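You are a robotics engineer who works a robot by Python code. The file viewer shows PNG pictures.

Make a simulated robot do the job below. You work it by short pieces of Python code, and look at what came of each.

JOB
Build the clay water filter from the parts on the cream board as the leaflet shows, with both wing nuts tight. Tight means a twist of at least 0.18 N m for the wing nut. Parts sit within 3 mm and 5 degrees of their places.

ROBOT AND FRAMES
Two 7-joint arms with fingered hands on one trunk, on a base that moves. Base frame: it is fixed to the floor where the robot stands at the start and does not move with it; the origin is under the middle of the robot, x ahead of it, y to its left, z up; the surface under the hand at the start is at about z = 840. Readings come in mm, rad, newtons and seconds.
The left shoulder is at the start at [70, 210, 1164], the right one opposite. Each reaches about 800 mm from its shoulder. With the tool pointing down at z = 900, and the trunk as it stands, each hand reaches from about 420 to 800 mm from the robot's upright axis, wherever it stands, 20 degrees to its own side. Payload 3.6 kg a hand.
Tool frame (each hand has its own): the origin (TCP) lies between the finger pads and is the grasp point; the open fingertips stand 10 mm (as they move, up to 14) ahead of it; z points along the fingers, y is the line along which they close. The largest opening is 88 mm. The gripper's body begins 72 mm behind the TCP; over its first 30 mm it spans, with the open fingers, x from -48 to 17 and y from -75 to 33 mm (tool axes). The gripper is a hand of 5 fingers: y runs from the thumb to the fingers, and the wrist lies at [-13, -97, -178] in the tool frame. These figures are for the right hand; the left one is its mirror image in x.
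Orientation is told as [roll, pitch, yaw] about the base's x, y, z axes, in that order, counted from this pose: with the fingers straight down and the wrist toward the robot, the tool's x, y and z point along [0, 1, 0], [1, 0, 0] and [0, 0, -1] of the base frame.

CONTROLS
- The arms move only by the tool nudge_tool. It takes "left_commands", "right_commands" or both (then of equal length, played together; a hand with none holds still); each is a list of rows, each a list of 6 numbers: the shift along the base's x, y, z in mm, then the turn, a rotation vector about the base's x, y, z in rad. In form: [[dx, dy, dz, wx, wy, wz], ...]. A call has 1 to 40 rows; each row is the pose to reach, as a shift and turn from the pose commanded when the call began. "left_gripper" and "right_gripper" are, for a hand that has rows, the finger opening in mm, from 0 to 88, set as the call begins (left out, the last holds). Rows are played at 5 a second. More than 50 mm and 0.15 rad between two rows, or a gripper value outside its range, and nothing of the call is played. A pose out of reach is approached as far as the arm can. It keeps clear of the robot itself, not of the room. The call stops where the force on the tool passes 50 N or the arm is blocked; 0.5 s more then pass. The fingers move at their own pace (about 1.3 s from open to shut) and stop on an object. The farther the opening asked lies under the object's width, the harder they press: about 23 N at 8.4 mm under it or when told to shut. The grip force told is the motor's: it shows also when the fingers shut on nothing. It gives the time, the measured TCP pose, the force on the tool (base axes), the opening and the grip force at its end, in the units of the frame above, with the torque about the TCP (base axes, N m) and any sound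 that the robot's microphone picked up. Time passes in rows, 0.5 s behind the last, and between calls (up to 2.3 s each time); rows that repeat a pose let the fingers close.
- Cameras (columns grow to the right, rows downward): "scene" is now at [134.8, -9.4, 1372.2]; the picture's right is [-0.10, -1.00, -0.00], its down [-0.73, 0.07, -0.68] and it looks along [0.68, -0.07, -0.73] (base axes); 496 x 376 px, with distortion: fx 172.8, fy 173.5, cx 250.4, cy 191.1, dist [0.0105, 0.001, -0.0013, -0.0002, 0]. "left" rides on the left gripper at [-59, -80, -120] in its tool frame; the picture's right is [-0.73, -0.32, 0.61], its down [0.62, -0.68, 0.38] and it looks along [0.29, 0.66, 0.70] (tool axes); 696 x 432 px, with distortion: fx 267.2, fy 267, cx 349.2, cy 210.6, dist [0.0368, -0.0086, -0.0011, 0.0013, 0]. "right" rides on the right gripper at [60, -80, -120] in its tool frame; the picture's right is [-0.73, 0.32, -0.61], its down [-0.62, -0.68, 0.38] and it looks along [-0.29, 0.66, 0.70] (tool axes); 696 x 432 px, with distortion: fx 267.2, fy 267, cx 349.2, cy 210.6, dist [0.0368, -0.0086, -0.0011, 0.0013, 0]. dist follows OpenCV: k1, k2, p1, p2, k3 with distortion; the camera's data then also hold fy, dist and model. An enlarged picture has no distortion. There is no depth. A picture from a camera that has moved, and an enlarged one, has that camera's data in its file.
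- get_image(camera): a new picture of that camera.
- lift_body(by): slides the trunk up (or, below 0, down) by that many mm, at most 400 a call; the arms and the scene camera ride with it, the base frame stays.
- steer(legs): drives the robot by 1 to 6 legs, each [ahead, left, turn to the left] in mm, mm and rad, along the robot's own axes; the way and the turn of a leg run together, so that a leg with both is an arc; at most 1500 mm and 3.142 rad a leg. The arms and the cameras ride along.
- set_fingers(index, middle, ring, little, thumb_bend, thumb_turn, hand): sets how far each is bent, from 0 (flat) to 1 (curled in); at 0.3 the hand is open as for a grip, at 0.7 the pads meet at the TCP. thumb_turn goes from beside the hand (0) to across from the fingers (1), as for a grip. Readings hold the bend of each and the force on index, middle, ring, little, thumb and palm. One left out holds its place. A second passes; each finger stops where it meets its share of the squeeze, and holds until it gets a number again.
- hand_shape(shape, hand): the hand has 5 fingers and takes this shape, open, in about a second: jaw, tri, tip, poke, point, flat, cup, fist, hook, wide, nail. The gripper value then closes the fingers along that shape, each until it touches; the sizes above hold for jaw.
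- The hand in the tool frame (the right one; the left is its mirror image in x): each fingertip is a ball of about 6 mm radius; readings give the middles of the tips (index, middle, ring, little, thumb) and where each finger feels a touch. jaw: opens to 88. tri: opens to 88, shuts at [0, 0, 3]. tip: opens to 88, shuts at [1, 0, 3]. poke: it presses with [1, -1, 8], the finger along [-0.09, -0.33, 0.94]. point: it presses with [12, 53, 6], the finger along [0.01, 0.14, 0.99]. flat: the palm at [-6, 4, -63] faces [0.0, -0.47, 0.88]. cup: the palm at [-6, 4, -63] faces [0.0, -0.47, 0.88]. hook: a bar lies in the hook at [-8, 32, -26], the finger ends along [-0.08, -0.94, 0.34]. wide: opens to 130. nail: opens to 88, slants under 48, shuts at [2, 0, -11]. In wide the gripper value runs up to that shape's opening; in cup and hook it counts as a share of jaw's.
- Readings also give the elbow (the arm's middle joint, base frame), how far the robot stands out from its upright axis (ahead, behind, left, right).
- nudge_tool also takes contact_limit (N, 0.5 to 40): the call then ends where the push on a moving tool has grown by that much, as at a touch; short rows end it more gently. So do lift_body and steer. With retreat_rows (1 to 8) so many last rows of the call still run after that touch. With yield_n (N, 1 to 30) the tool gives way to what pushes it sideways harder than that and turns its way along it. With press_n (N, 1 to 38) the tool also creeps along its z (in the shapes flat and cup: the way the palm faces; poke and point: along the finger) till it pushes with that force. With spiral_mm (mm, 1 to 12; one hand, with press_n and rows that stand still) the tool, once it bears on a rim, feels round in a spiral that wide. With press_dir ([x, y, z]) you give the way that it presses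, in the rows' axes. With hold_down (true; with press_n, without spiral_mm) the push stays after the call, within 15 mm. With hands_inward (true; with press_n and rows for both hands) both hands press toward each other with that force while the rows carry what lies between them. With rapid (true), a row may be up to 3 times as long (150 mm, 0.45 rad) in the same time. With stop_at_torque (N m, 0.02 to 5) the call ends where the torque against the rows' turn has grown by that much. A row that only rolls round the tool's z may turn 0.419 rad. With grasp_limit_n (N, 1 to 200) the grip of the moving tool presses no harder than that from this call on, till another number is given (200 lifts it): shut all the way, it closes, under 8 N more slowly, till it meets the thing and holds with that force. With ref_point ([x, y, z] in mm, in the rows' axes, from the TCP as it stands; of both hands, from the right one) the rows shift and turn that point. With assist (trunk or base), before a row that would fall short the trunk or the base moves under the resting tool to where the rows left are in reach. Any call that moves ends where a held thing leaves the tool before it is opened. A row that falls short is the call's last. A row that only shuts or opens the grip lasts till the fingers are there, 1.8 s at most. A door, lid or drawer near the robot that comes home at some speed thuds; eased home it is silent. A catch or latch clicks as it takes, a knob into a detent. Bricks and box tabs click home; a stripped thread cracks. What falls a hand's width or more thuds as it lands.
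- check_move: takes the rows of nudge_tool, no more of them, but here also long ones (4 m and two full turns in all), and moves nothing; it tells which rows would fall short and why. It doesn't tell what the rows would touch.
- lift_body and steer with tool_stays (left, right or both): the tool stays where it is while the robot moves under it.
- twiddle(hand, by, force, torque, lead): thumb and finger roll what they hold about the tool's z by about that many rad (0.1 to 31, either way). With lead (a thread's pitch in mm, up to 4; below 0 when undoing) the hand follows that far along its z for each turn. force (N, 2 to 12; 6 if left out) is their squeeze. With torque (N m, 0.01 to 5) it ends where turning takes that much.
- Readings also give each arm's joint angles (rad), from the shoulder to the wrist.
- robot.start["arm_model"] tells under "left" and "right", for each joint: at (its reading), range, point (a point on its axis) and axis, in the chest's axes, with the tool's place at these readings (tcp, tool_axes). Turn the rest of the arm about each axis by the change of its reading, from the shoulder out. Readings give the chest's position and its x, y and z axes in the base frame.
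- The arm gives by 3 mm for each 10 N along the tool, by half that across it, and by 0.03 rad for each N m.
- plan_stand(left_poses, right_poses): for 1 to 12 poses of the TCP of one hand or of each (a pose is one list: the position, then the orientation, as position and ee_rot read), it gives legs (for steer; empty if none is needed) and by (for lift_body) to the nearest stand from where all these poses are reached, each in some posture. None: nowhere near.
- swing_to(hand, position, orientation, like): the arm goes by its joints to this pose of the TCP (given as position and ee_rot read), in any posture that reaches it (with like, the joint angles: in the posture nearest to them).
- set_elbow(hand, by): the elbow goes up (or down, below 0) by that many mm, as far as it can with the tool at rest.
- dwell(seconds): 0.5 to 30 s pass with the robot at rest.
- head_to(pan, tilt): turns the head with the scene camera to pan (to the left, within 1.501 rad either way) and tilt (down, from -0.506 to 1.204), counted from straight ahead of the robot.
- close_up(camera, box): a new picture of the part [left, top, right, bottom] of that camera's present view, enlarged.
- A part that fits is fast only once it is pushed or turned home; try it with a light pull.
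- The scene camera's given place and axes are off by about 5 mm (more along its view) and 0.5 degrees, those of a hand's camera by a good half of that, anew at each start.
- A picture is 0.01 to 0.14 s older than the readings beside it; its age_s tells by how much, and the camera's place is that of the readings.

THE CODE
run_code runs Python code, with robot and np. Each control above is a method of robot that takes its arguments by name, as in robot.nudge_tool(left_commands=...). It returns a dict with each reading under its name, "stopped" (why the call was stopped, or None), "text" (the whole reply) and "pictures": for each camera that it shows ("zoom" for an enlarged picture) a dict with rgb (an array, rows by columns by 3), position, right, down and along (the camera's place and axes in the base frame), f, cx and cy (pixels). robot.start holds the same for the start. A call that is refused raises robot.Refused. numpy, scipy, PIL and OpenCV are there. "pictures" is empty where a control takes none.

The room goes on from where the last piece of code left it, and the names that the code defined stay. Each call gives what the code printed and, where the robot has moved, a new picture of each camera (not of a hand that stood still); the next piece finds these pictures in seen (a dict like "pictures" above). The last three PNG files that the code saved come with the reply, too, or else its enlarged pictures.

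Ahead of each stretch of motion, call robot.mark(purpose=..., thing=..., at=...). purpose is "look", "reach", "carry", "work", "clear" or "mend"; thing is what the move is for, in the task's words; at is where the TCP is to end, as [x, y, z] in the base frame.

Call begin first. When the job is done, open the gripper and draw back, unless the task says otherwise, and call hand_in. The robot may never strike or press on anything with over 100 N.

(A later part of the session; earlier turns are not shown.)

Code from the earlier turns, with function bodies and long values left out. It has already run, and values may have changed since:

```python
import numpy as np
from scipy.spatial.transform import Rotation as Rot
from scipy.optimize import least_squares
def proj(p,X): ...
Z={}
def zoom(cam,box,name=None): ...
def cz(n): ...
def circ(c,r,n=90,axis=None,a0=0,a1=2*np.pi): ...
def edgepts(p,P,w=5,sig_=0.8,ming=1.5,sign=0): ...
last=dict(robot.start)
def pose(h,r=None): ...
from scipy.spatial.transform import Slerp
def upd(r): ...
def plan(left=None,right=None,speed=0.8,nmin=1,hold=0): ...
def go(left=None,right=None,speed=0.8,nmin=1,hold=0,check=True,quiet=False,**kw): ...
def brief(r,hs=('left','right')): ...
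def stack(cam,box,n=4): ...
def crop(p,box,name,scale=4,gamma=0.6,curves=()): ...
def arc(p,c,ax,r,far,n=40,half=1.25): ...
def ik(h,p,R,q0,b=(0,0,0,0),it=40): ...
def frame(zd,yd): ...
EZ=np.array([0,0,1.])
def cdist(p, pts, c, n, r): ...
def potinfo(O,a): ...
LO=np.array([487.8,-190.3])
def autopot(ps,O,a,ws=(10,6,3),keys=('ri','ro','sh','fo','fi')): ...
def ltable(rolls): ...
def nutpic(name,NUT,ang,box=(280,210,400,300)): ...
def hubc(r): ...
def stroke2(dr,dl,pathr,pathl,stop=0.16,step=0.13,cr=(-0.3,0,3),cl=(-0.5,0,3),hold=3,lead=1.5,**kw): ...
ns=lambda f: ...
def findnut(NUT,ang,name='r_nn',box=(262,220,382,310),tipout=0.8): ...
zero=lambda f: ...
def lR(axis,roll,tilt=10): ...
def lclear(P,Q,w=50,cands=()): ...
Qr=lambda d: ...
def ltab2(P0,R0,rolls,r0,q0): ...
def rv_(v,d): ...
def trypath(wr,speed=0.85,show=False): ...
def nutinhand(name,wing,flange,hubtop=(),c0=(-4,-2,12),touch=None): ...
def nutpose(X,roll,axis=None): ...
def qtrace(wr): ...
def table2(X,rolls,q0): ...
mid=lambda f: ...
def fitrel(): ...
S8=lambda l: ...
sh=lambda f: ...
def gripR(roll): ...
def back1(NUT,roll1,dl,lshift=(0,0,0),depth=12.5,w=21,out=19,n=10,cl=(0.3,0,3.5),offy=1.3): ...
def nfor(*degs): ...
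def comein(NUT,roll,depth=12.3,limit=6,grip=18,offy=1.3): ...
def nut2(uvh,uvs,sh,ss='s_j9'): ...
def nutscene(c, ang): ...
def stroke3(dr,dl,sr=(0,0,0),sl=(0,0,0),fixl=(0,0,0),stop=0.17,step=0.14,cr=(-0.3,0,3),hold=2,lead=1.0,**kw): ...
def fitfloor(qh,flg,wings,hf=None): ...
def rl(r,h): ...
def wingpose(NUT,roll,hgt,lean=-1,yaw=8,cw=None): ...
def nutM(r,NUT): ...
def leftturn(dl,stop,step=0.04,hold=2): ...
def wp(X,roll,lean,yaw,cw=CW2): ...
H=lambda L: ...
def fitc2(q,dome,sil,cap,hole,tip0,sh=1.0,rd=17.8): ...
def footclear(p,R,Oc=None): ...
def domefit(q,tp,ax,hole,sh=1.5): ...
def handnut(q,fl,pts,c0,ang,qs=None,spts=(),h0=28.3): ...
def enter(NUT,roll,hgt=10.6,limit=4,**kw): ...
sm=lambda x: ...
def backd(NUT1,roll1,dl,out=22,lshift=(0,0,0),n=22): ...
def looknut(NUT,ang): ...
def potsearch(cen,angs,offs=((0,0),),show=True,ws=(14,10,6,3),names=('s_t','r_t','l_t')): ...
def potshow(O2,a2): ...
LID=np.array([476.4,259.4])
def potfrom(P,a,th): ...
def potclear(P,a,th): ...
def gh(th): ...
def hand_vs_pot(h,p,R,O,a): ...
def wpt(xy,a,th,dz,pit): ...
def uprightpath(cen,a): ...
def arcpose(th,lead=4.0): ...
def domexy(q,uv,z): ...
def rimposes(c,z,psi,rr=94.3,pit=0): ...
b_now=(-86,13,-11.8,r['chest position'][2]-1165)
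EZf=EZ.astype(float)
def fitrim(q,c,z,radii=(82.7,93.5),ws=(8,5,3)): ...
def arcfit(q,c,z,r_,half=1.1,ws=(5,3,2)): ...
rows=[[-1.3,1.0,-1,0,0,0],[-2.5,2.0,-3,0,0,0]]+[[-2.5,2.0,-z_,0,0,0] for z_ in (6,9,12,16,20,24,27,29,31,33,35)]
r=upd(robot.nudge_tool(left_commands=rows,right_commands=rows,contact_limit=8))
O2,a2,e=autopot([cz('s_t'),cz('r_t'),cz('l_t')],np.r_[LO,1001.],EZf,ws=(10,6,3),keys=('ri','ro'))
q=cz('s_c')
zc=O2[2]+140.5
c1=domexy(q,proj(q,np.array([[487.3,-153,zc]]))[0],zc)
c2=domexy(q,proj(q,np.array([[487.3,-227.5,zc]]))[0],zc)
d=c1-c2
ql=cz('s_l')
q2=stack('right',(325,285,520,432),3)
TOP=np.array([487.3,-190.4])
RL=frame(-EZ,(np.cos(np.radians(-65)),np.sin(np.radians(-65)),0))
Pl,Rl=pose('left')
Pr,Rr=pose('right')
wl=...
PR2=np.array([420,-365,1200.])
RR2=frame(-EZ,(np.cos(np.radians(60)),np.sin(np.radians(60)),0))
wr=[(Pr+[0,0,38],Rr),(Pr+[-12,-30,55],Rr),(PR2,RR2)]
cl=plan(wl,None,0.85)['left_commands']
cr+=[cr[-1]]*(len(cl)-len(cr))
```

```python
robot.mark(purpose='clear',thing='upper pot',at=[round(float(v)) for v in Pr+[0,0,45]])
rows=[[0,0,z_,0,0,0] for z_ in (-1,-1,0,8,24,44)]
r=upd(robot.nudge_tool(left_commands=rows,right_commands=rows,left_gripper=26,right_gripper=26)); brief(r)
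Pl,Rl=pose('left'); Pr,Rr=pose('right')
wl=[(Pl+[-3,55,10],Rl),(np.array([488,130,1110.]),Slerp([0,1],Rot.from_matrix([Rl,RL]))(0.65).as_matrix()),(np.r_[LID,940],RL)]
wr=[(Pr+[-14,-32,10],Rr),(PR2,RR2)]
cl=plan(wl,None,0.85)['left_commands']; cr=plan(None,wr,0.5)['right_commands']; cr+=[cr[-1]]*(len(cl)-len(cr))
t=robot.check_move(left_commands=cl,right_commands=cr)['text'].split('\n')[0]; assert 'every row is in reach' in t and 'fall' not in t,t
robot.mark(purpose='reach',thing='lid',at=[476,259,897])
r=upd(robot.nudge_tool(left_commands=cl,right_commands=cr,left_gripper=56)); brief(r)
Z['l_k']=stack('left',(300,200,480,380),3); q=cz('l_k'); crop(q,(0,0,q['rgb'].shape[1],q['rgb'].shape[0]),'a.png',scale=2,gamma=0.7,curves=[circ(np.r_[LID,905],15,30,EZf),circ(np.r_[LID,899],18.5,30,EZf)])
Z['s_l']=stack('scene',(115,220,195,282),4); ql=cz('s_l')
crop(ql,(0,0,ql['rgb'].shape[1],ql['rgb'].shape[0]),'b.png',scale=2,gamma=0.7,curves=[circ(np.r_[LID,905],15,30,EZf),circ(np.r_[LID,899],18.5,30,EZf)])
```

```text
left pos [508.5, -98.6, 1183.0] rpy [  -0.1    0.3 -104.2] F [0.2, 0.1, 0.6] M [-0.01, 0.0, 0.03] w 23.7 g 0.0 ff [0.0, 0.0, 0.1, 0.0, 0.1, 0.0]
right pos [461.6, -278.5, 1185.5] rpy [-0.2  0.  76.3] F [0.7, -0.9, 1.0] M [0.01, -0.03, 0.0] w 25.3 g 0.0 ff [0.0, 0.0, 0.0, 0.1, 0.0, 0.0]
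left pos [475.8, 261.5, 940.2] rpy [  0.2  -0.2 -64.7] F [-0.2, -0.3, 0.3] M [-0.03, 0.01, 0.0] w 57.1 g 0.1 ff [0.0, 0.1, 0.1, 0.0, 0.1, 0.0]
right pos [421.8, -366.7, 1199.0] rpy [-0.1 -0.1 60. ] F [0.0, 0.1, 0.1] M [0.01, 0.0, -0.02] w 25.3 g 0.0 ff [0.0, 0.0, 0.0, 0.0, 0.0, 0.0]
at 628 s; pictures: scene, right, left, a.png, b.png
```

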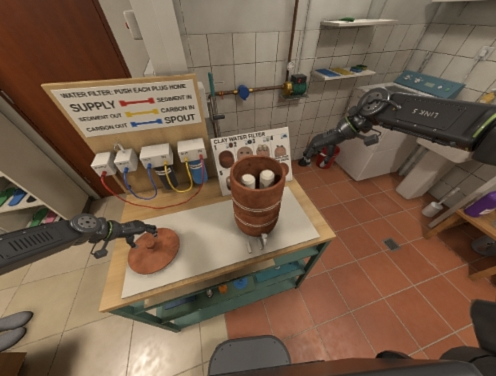

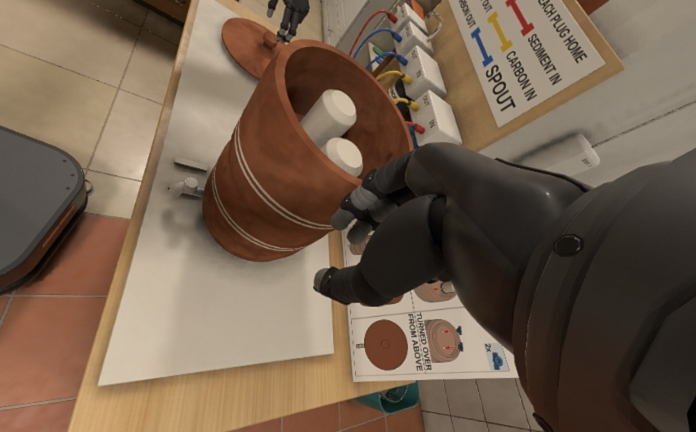

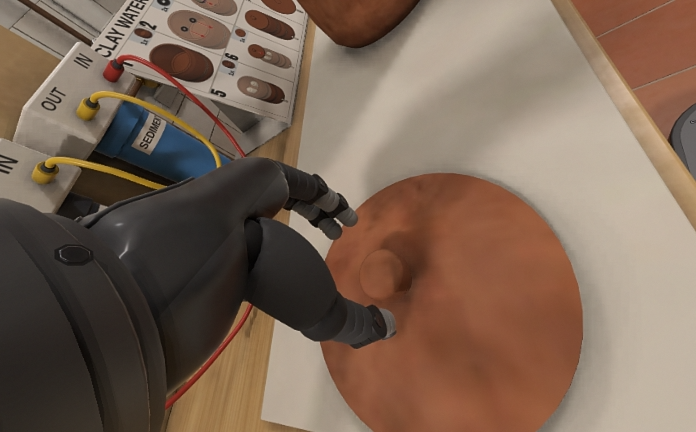

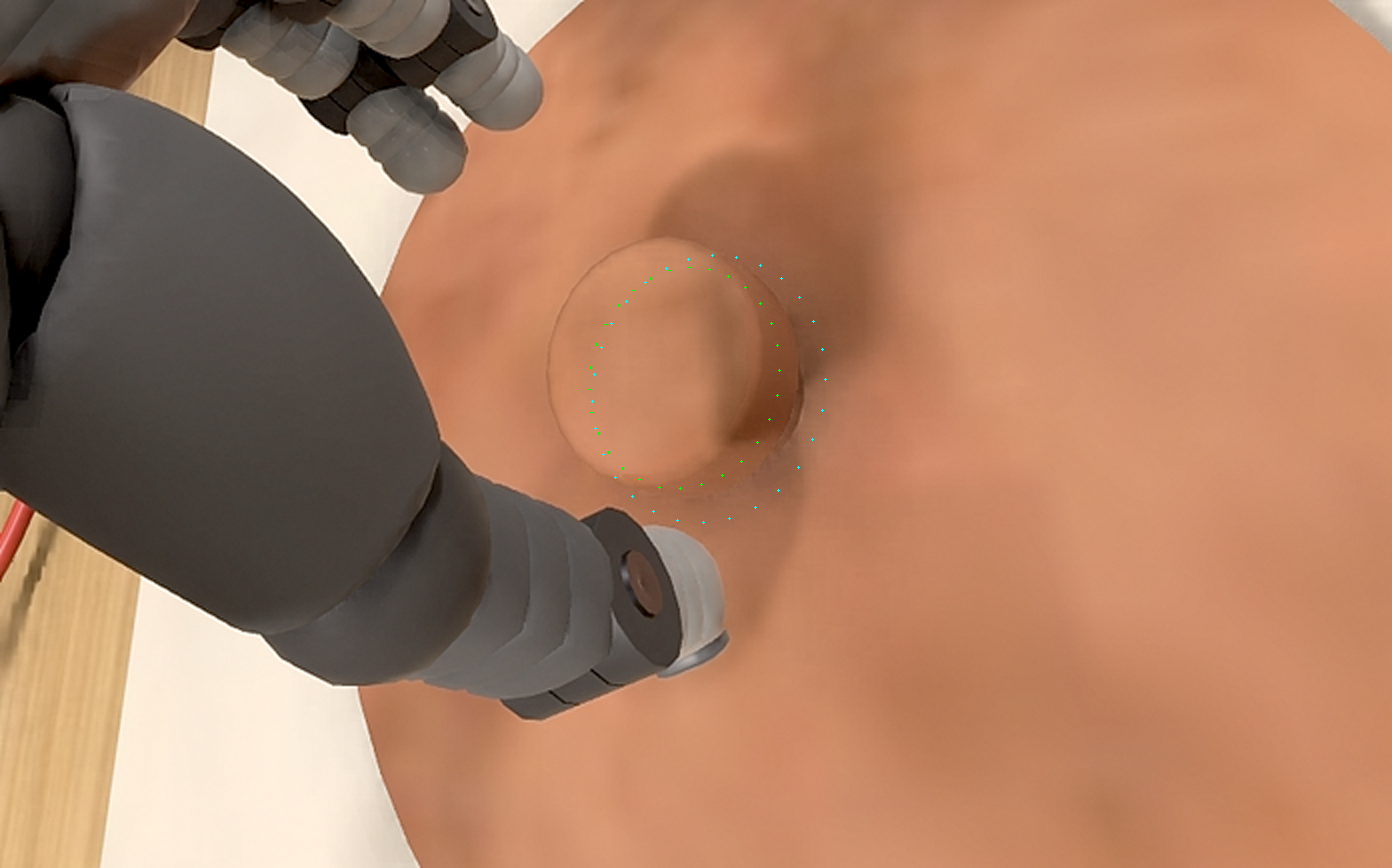

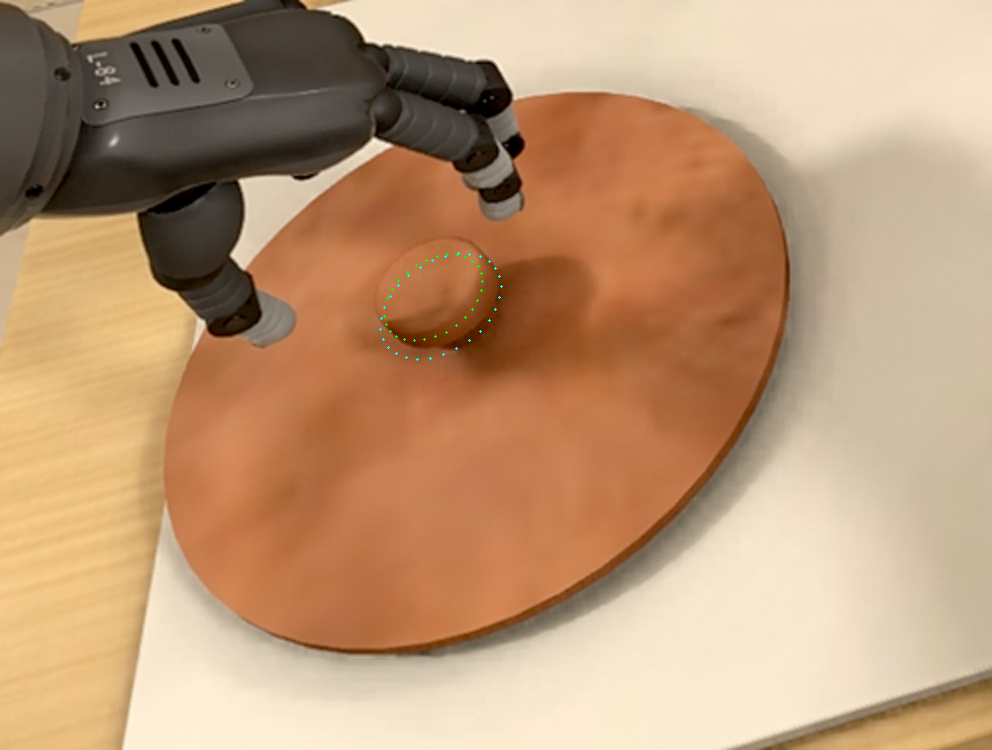

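```python
q=cz('l_k'); ql=cz('s_l')
kl=H([(665,238),(600,260),(555,325),(550,390),(580,455),(640,487),(700,470),(745,410),(760,340),(735,275)]); ks=H([(455,238),(410,250),(378,290),(385,320),(420,330),(465,305),(485,265)])
s_=least_squares(lambda x:np.r_[cdist(q,kl,x[:3],EZf,x[3])/0.4,cdist(ql,ks,x[:3],EZf,x[3])/0.6],np.r_[LID,905,16]); print('knob top',s_.x.round(1),s_.fun.round(1))
Z['l_e']=stack('left',(310,160,600,432),2); qe=cz('l_e'); x=np.r_[LID,868,99]
for w in (10,5,3):
    E_=[(p,edgepts(p,circ(x[:3],x[3],120,EZf),w,ming=1.5)) for p in (qe,ql)]
    x=least_squares(lambda x:np.concatenate([cdist(p,e_,x[:3],EZf,x[3])/0.4 for p,e_ in E_]),x,loss='cauchy').x
print('lid edge',x.round(1)); LE=x.copy()
crop(qe,(0,0,qe['rgb'].shape[1],qe['rgb'].shape[0]),'a.png',scale=2,gamma=0.7,curves=[circ(x[:3],x[3],70,EZf),circ(s_.x[:3],s_.x[3],30,EZf)])
Z['r_k']=stack('right',(215,5,315,85),3); qr=cz('r_k'); crop(qr,(0,0,qr['rgb'].shape[1],qr['rgb'].shape[0]),'b.png',scale=2,gamma=0.7,curves=[circ(x[:3],x[3],70,EZf),circ(s_.x[:3],s_.x[3],30,EZf),circ(s_.x[:3]-[0,0,10],18.5,30,EZf),circ(s_.x[:3]-[0,0,26],13,30,EZf)])
KN=s_.x.copy()
```

```text
knob top [478.  258.  910.5  16.6] [-0.1 -0.7 -0.6  0.3  0.8 -0.7 -1.   0.1 -0.4  0.3  0.6  0.1  0.2  1.   0.4  0.8  0. ]
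lid edge [477.9 258.3 866.8  98.8]
at 628 s; pictures: a.png, b.png
```

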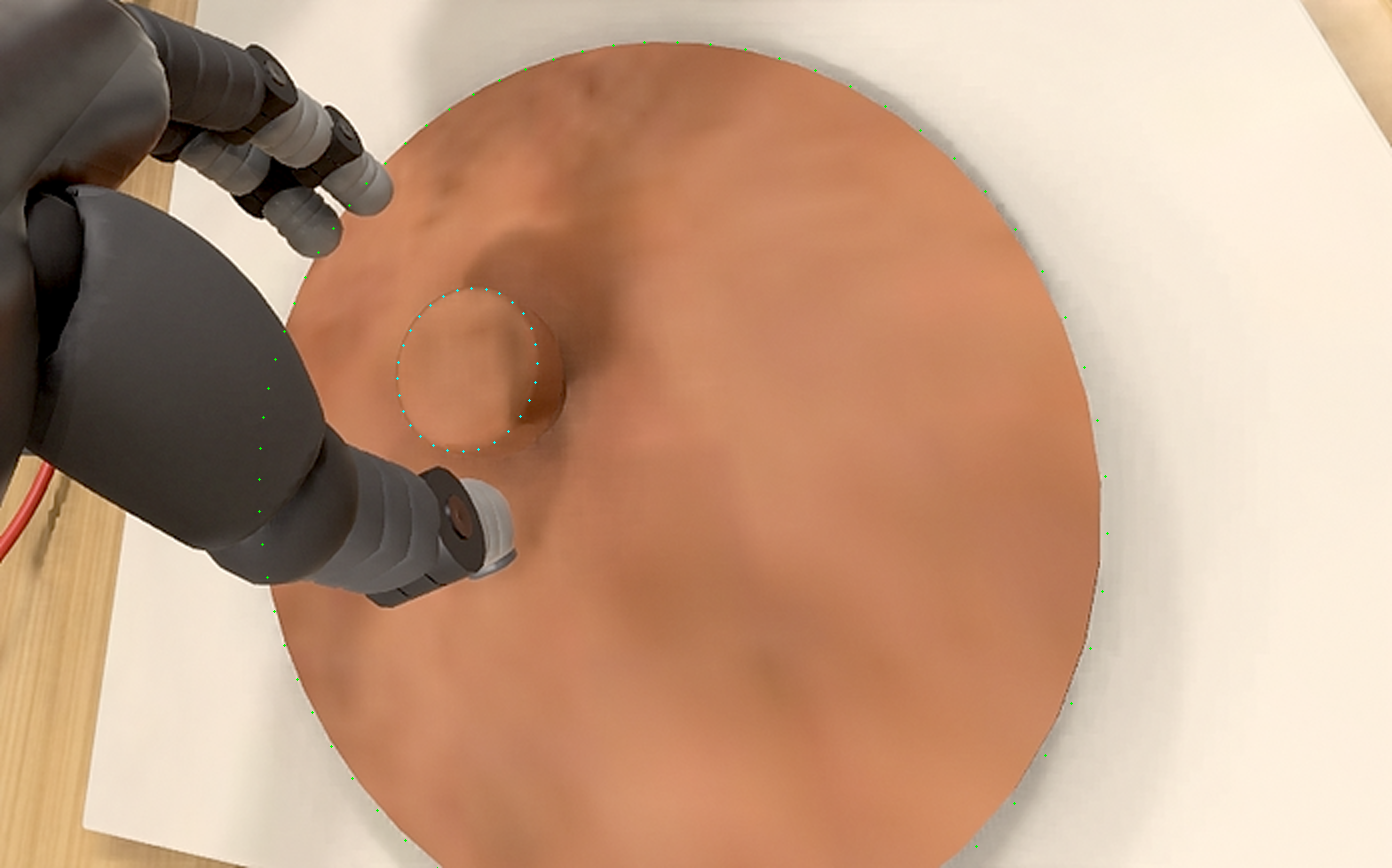

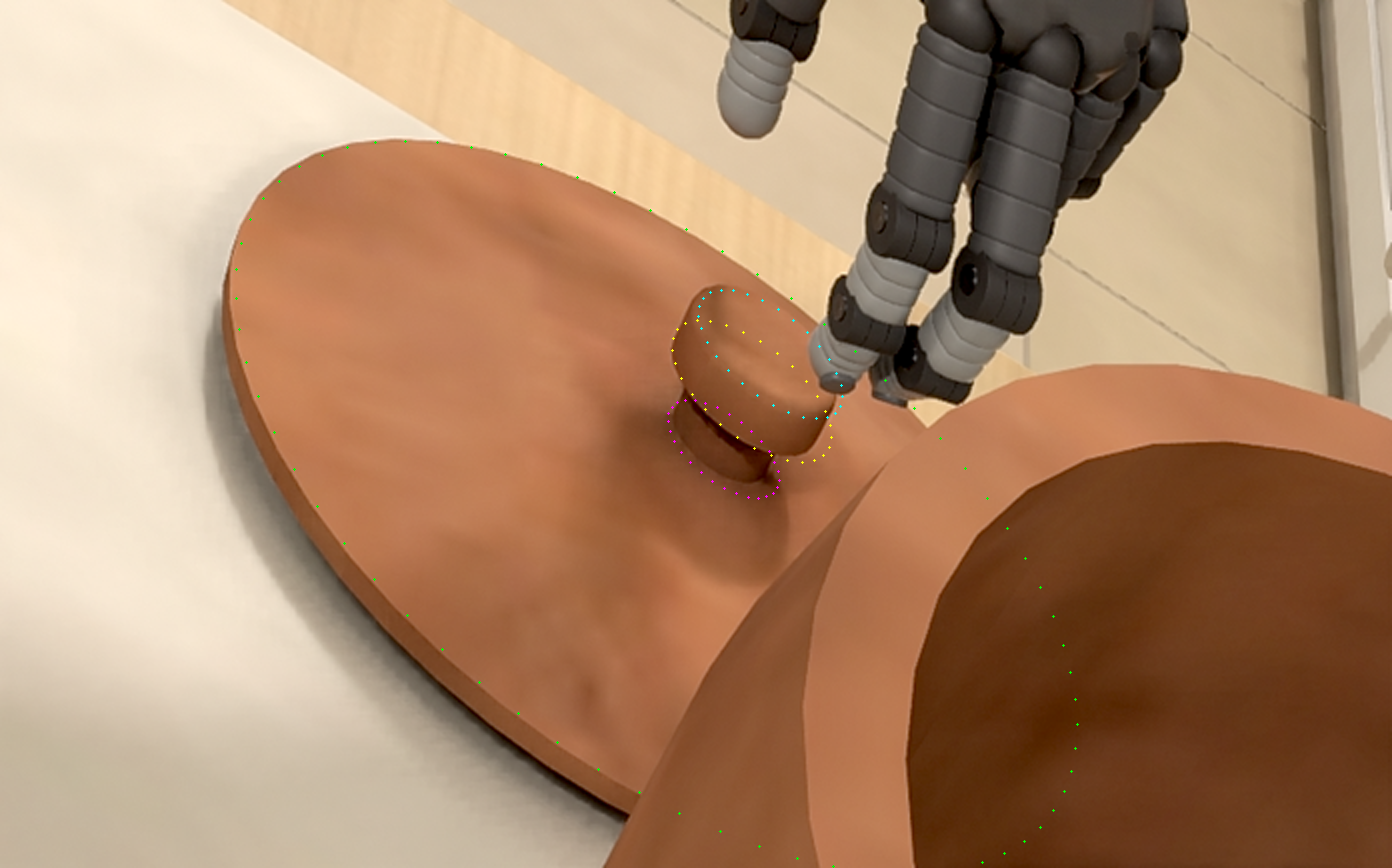

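```python
LID=np.array([478.0,258.2]); PK=np.r_[LID,898.5]
robot.mark(purpose='reach',thing='lid',at=[478,258,898])
r=go(left=[(PK+[0,0,22],RL),(PK,RL)],speed=0.6,nmin=6,contact_limit=5)
if not r['stopped']:
    r=upd(robot.nudge_tool(left_commands=[[0]*6]*4,left_gripper=10,grasp_limit_n=18)); brief(r,['left']); print(r['left_fingertips'])
Z['r_k']=stack('right',(215,5,315,85),3); qr=cz('r_k'); crop(qr,(0,0,qr['rgb'].shape[1],qr['rgb'].shape[0]),'b.png',scale=2,gamma=0.7,curves=[circ(LE[:3],LE[3],70,EZf)])
Z['l_k']=stack('left',(280,170,460,350),3); q=cz('l_k'); crop(q,(0,0,q['rgb'].shape[1],q['rgb'].shape[0]),'a.png',scale=2,gamma=0.7)
```

```text
6 rows
left pos [478.4, 257.3, 898.6] rpy [ -0.4   0.2 -65.3] F [1.0, -0.2, 0.3] M [-0.01, 0.0, -0.01] w 57.1 g 0.0 ff [0.0, 0.1, 0.0, 0.1, 0.0, 0.0]
left pos [477.6, 257.7, 897.2] rpy [ -0.4   0.3 -65.3] F [1.1, -0.7, 0.5] M [0.02, -0.04, -0.01] w 19.9 g 12.2 ff [6.5, 7.2, 0.1, 0.1, 11.3, 0.0]
  | left_touch: [[-5.9, 14.5, -3.2], [5.8, 11.6, 1.3], -, -, [-0.4, -16.6, -2.5]]
[[-7.1, 14.4, 2.6], [7.2, 13.5, 2.8], [21.4, -4.9, -54.9], [30.9, -3.6, -58.8], [0.2, -17.4, 2.5]]
at 633 s; pictures: scene, left, b.png, a.png
```

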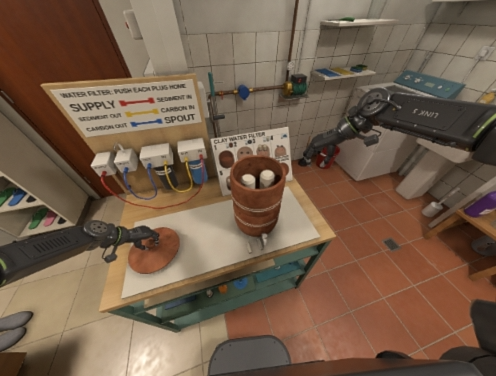

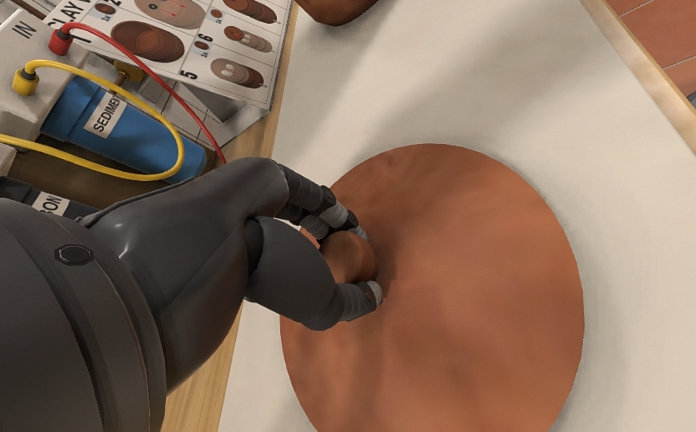

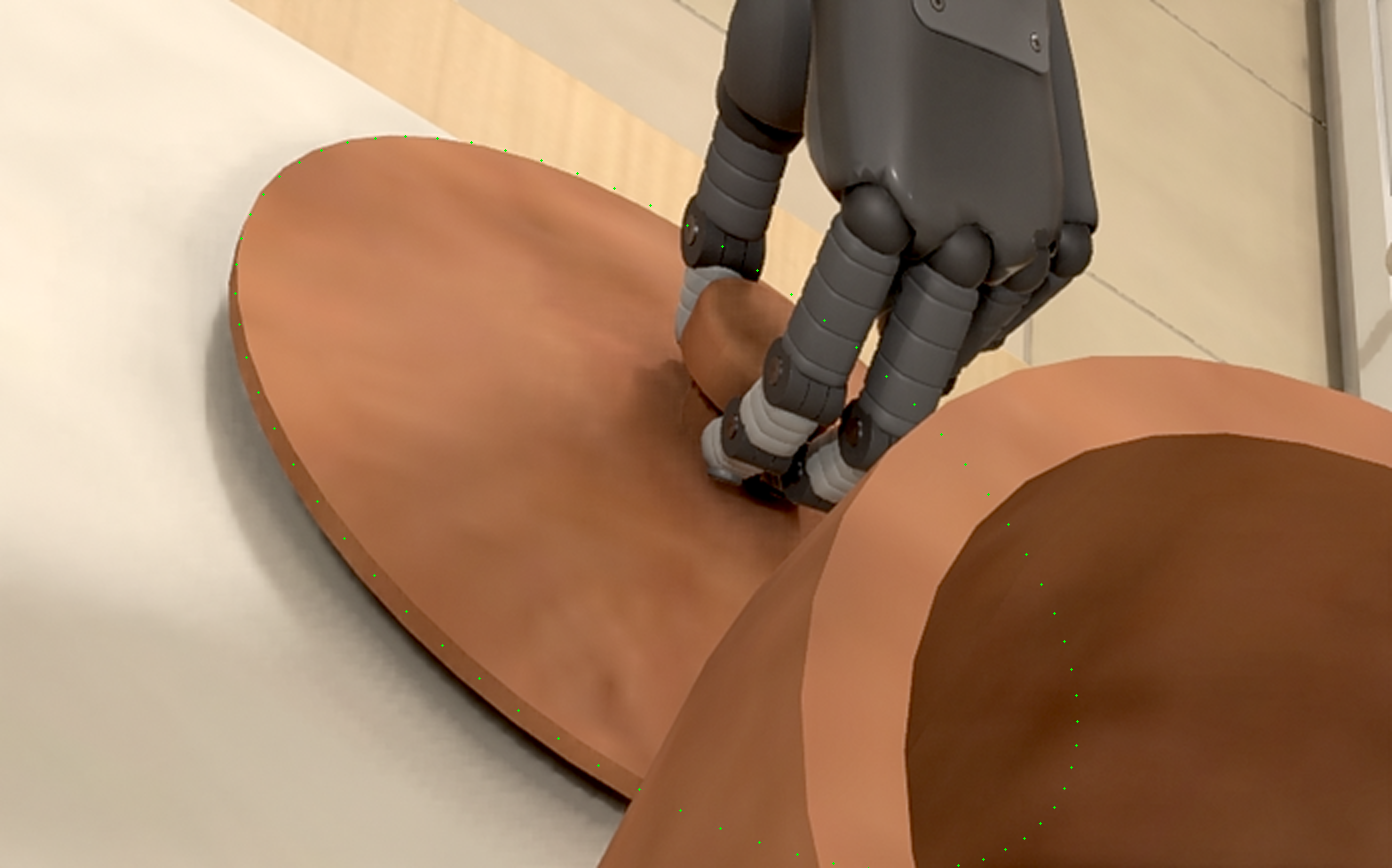

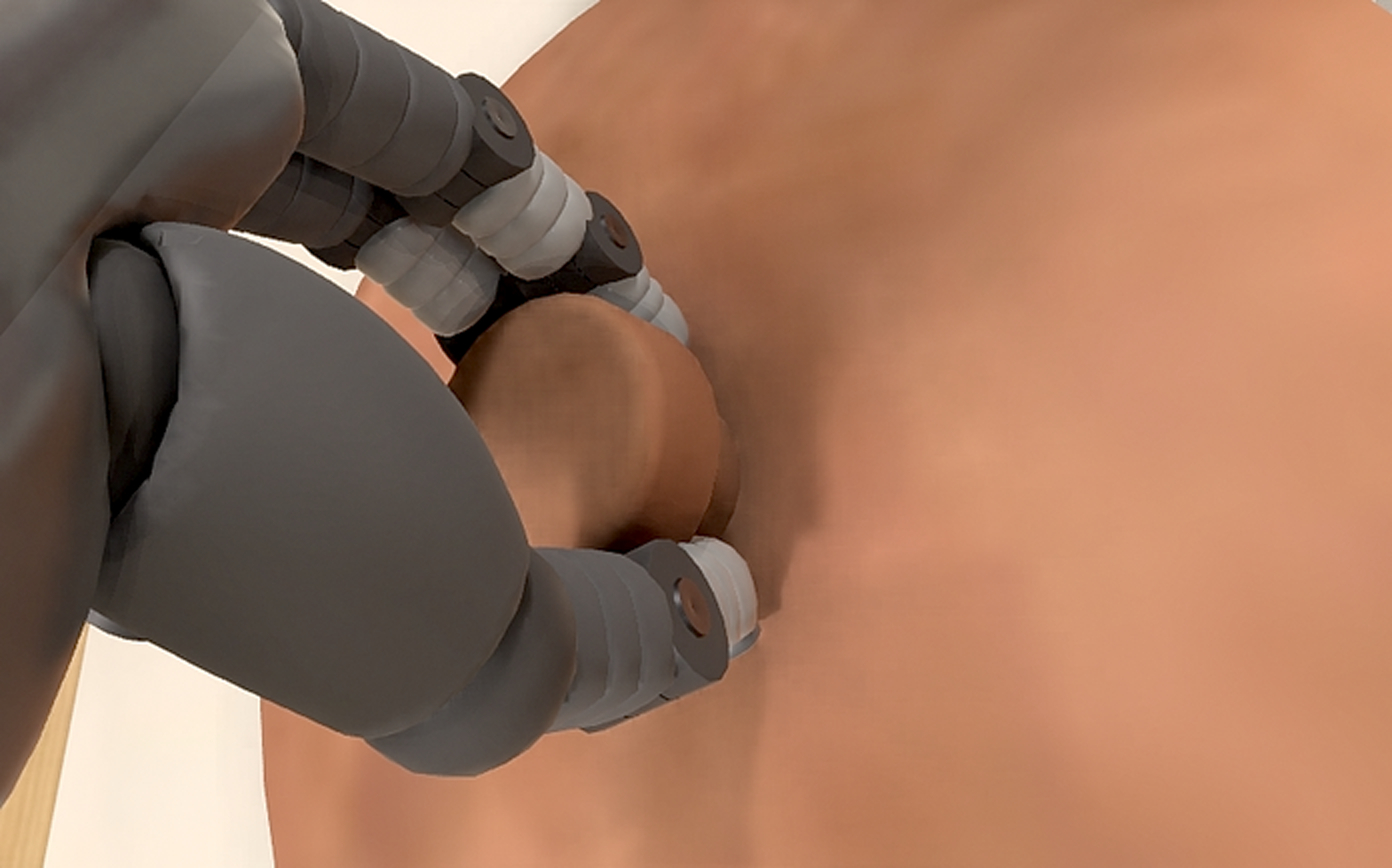

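```python
Pl,Rl=pose('left'); off=Pl[:2]-LID
wl=[(Pl+[0,0,25],Rl),(np.array([480,205,1085.]),Rl),(np.array([483,75,1220.]),Rl),(np.array([486,-70,1234.]),Rl),(np.r_[TOP+off,1219.],Rl)]
robot.mark(purpose='carry',thing='lid',at=[487,-190,1197])
r=go(left=wl,speed=0.7,hold=1,left_gripper=5,grasp_limit_n=18); print(r['left_fingertips'])
Z['s_d']=stack('scene',(222,135,298,200),4); Z['l_d']=stack('left',(260,120,620,432),2); Z['r_d']=stack('right',(230,0,450,200),3)
P,R=pose('left')
def lidfit(c,n=EZf,ws=(10,5,3),names=('s_d','l_d','r_d')):
    x=np.r_[c,n[:2]]
    for w in ws:
        nn=np.r_[x[3:5],1.0]; nn/=np.linalg.norm(nn); E_=[]
        for nm in names:
            p=cz(nm); Pp=circ(x[:3],98.8,120,nn) if nm[0]=='l' else arc(p,x[:3],nn,98.8,True,60,1.5)
            e_=edgepts(p,Pp,w,ming=1.5)
            if len(e_)>3: E_.append((p,e_))
        s_=least_squares(lambda x:np.concatenate([cdist(p,e_,x[:3],np.r_[x[3:5],1.0]/np.linalg.norm(np.r_[x[3:5],1.0]),98.8)/0.4 for p,e_ in E_]),x,loss='cauchy',x_scale=[1,1,1,.01,.01]); x=s_.x
    nn=np.r_[x[3:5],1.0]; nn/=np.linalg.norm(nn); print('lid',x[:3].round(1),'tilt',np.degrees(x[3:5]).round(1),np.median(abs(s_.fun)).round(2),[len(e_) for _,e_ in E_]); return x[:3],nn
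cL,nL=lidfit(np.r_[P[:2]-off,P[2]-31])
for n,fn in (('s_d','a.png'),('l_d','b.png'),('r_d','c.png')):
    q=cz(n); crop(q,(0,0,q['rgb'].shape[1],q['rgb'].shape[0]),fn,scale=2,gamma=0.7,curves=[circ(cL,98.8,70,nL),circ(np.r_[TOP,1160.5],95.9,70,EZf)])
```

```text
22 rows
left pos [487.5, -190.9, 1219.2] rpy [ -0.3   0.3 -65.3] F [0.3, 0.5, -4.3] M [0.01, 0.0, 0.03] w 18.0 g 17.6 ff [10.8, 9.2, 0.0, 0.0, 17.9, 0.1]
  | left_touch: [[-6.5, 14.9, -0.8], [7.4, 11.0, 2.1], -, -, [0.2, -16.3, -3.4]]
[[-6.9, 12.6, 3.3], [9.3, 13.9, 3.4], [20.7, -4.1, -54.8], [30.9, -3.6, -58.8], [-1.2, -15.7, 1.4]]
lid [ 486.6 -192.4 1188.7] tilt [-0.2 -0.8] 1.1 [35, 46, 30]
at 638 s; pictures: scene, left, a.png, b.png, c.png
```

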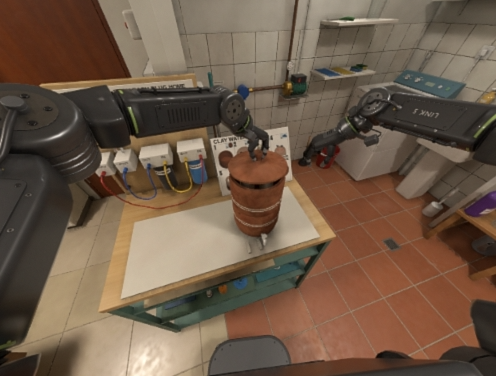

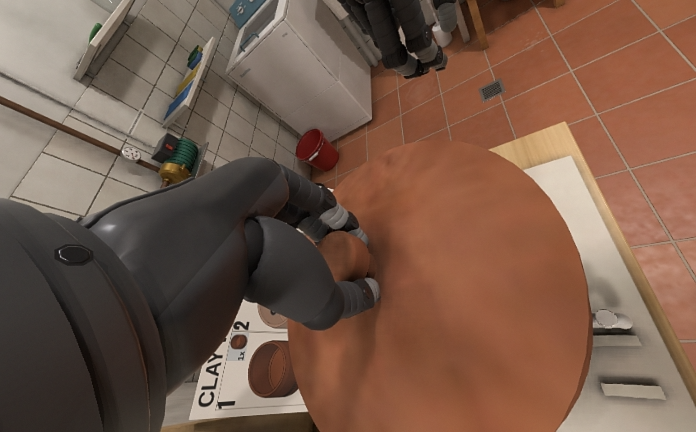

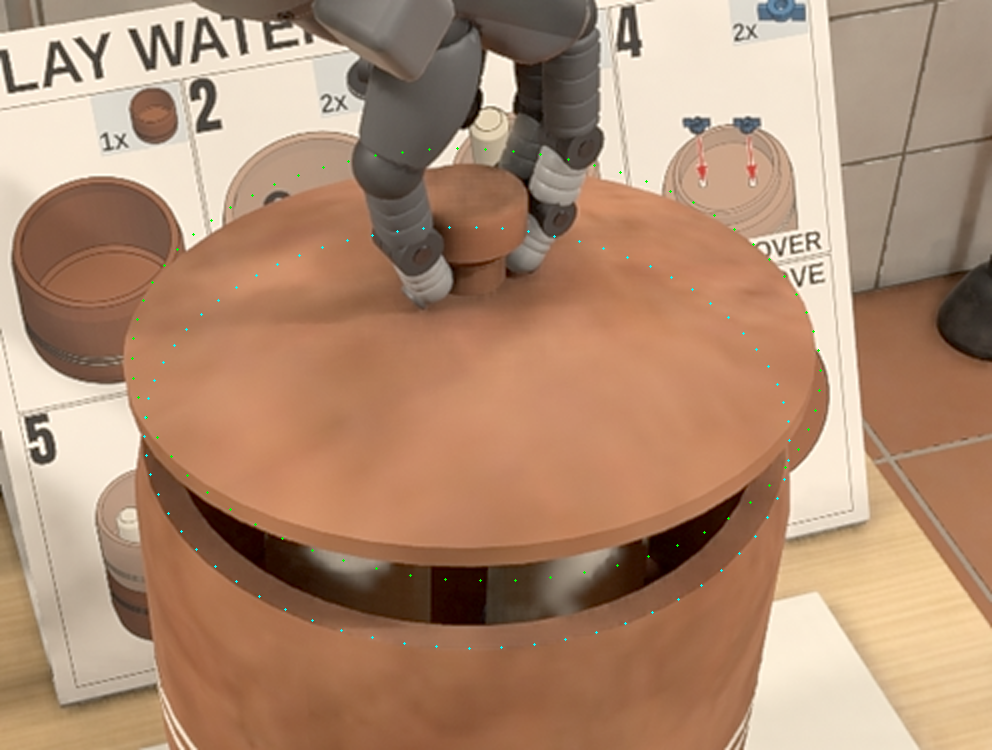

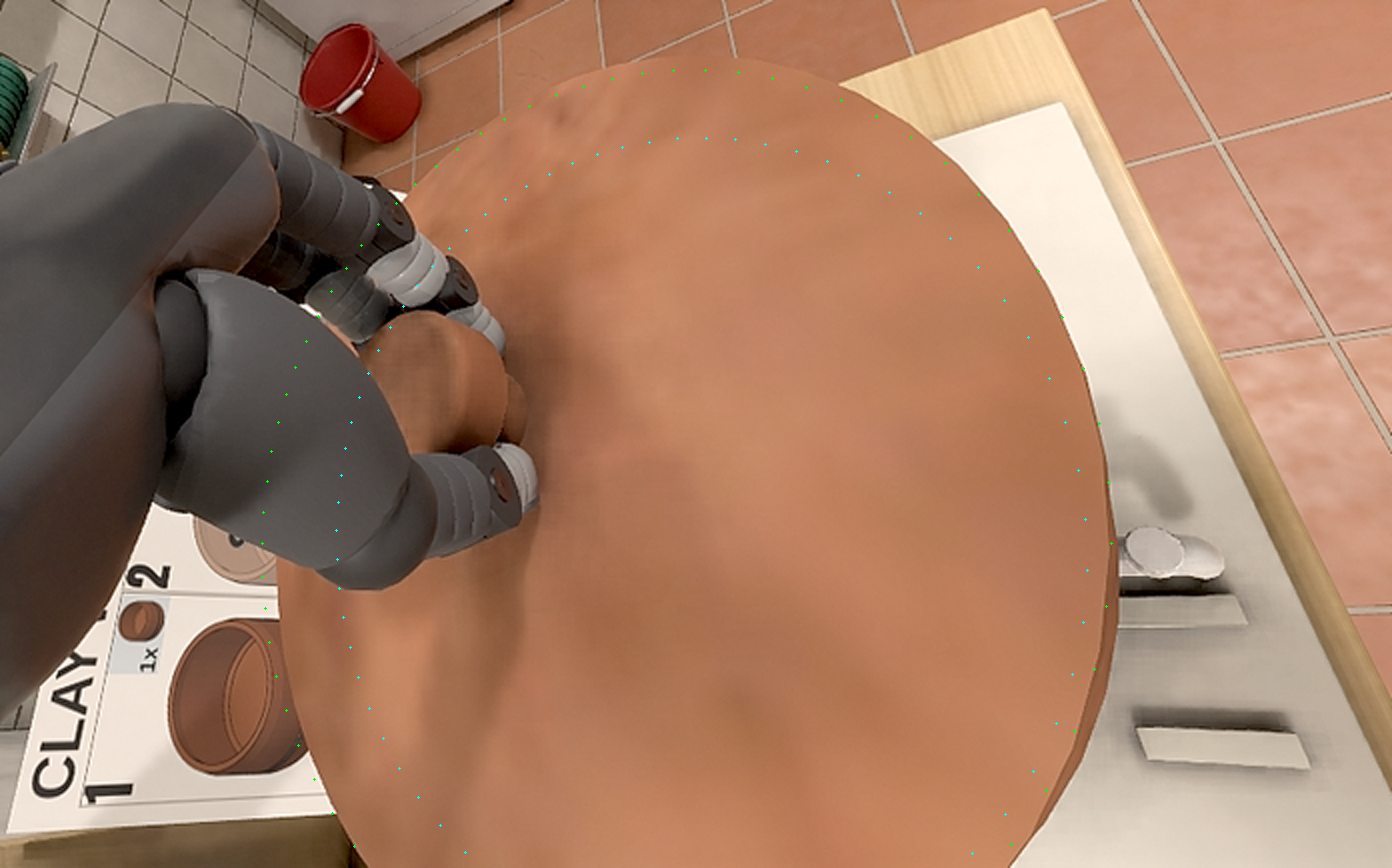

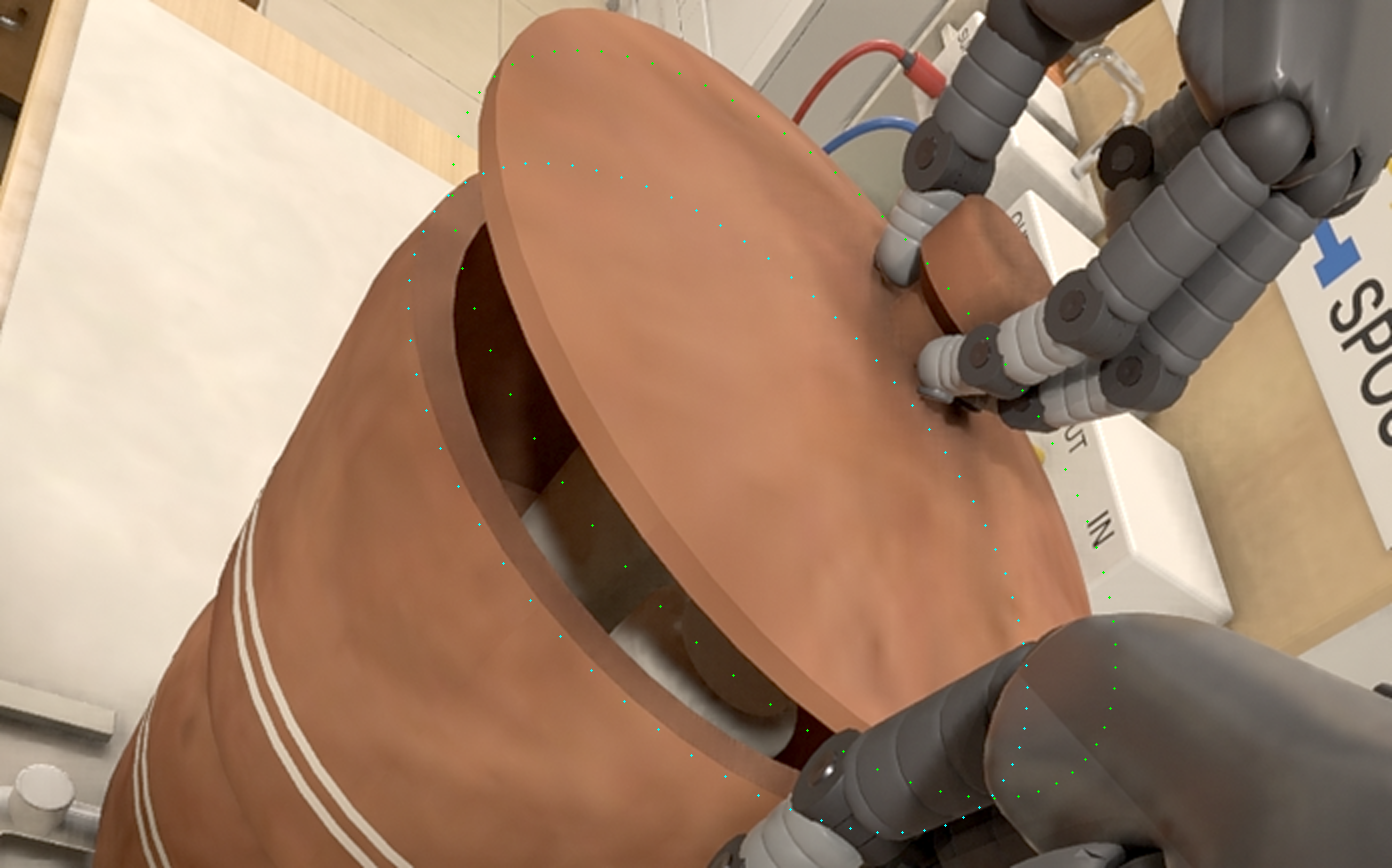

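```python
pts={'s_d':H([(126,350),(145,420),(200,478),(300,524),(400,545),(480,548),(580,537),(680,503),(760,455),(805,395),(815,345),(790,280),(720,222),(620,183),(250,215),(165,272)]),
'r_d':H([(497,110),(500,190),(530,300),(590,425),(670,545),(760,650),(860,722),(530,25),(590,8),(680,40),(790,115),(1070,540)]),
'l_d':H([(700,55),(840,82),(940,142),(1020,235),(1085,370),(1110,520),(1098,660),(1040,820),(415,190),(510,108),(278,580),(300,740)])}
nv=lambda x:np.r_[x,1.0]/np.linalg.norm(np.r_[x,1.0])
def lidfit2(x,pts,refine=(3,2)):
    f=lambda x,P_:np.concatenate([cdist(cz(n),e_,x[:3],nv(x[3:5]),98.8)/0.5 for n,e_ in P_.items() if len(e_)])
    s_=least_squares(f,x,args=(pts,),loss='cauchy',x_scale=[1,1,1,.01,.01]); x=s_.x
    print('lid',x[:3].round(1),'tilt',np.degrees(x[3:5]).round(1),np.median(abs(s_.fun)).round(2),abs(s_.fun).max().round(1)); return x
xl=lidfit2(np.r_[cL,0.1,0],pts); cL,nL=xl[:3],nv(xl[3:5])
for n in ('s_d','r_d'): print(n,'pot rim',arcfit(cz(n),TOP,1160.5,95.9,half=1.0))
for n,fn in (('s_d','a.png'),('l_d','b.png'),('r_d','c.png')):
    q=cz(n); crop(q,(0,0,q['rgb'].shape[1],q['rgb'].shape[0]),fn,scale=2,gamma=0.7,curves=[circ(cL,98.8,70,nL),circ(np.r_[TOP,1160.5],95.9,70,EZf)])
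```

```text
lid [ 486.8 -190.7 1191.6] tilt [ 5.4 -0.2] 0.63 3.8
s_d pot rim (array([ 486.846, -189.494]), np.float64(0.41), 50)
r_d pot rim (array([ 488.08 , -188.304]), np.float64(0.14), 44)
at 638 s; pictures: a.png, b.png, c.png
```

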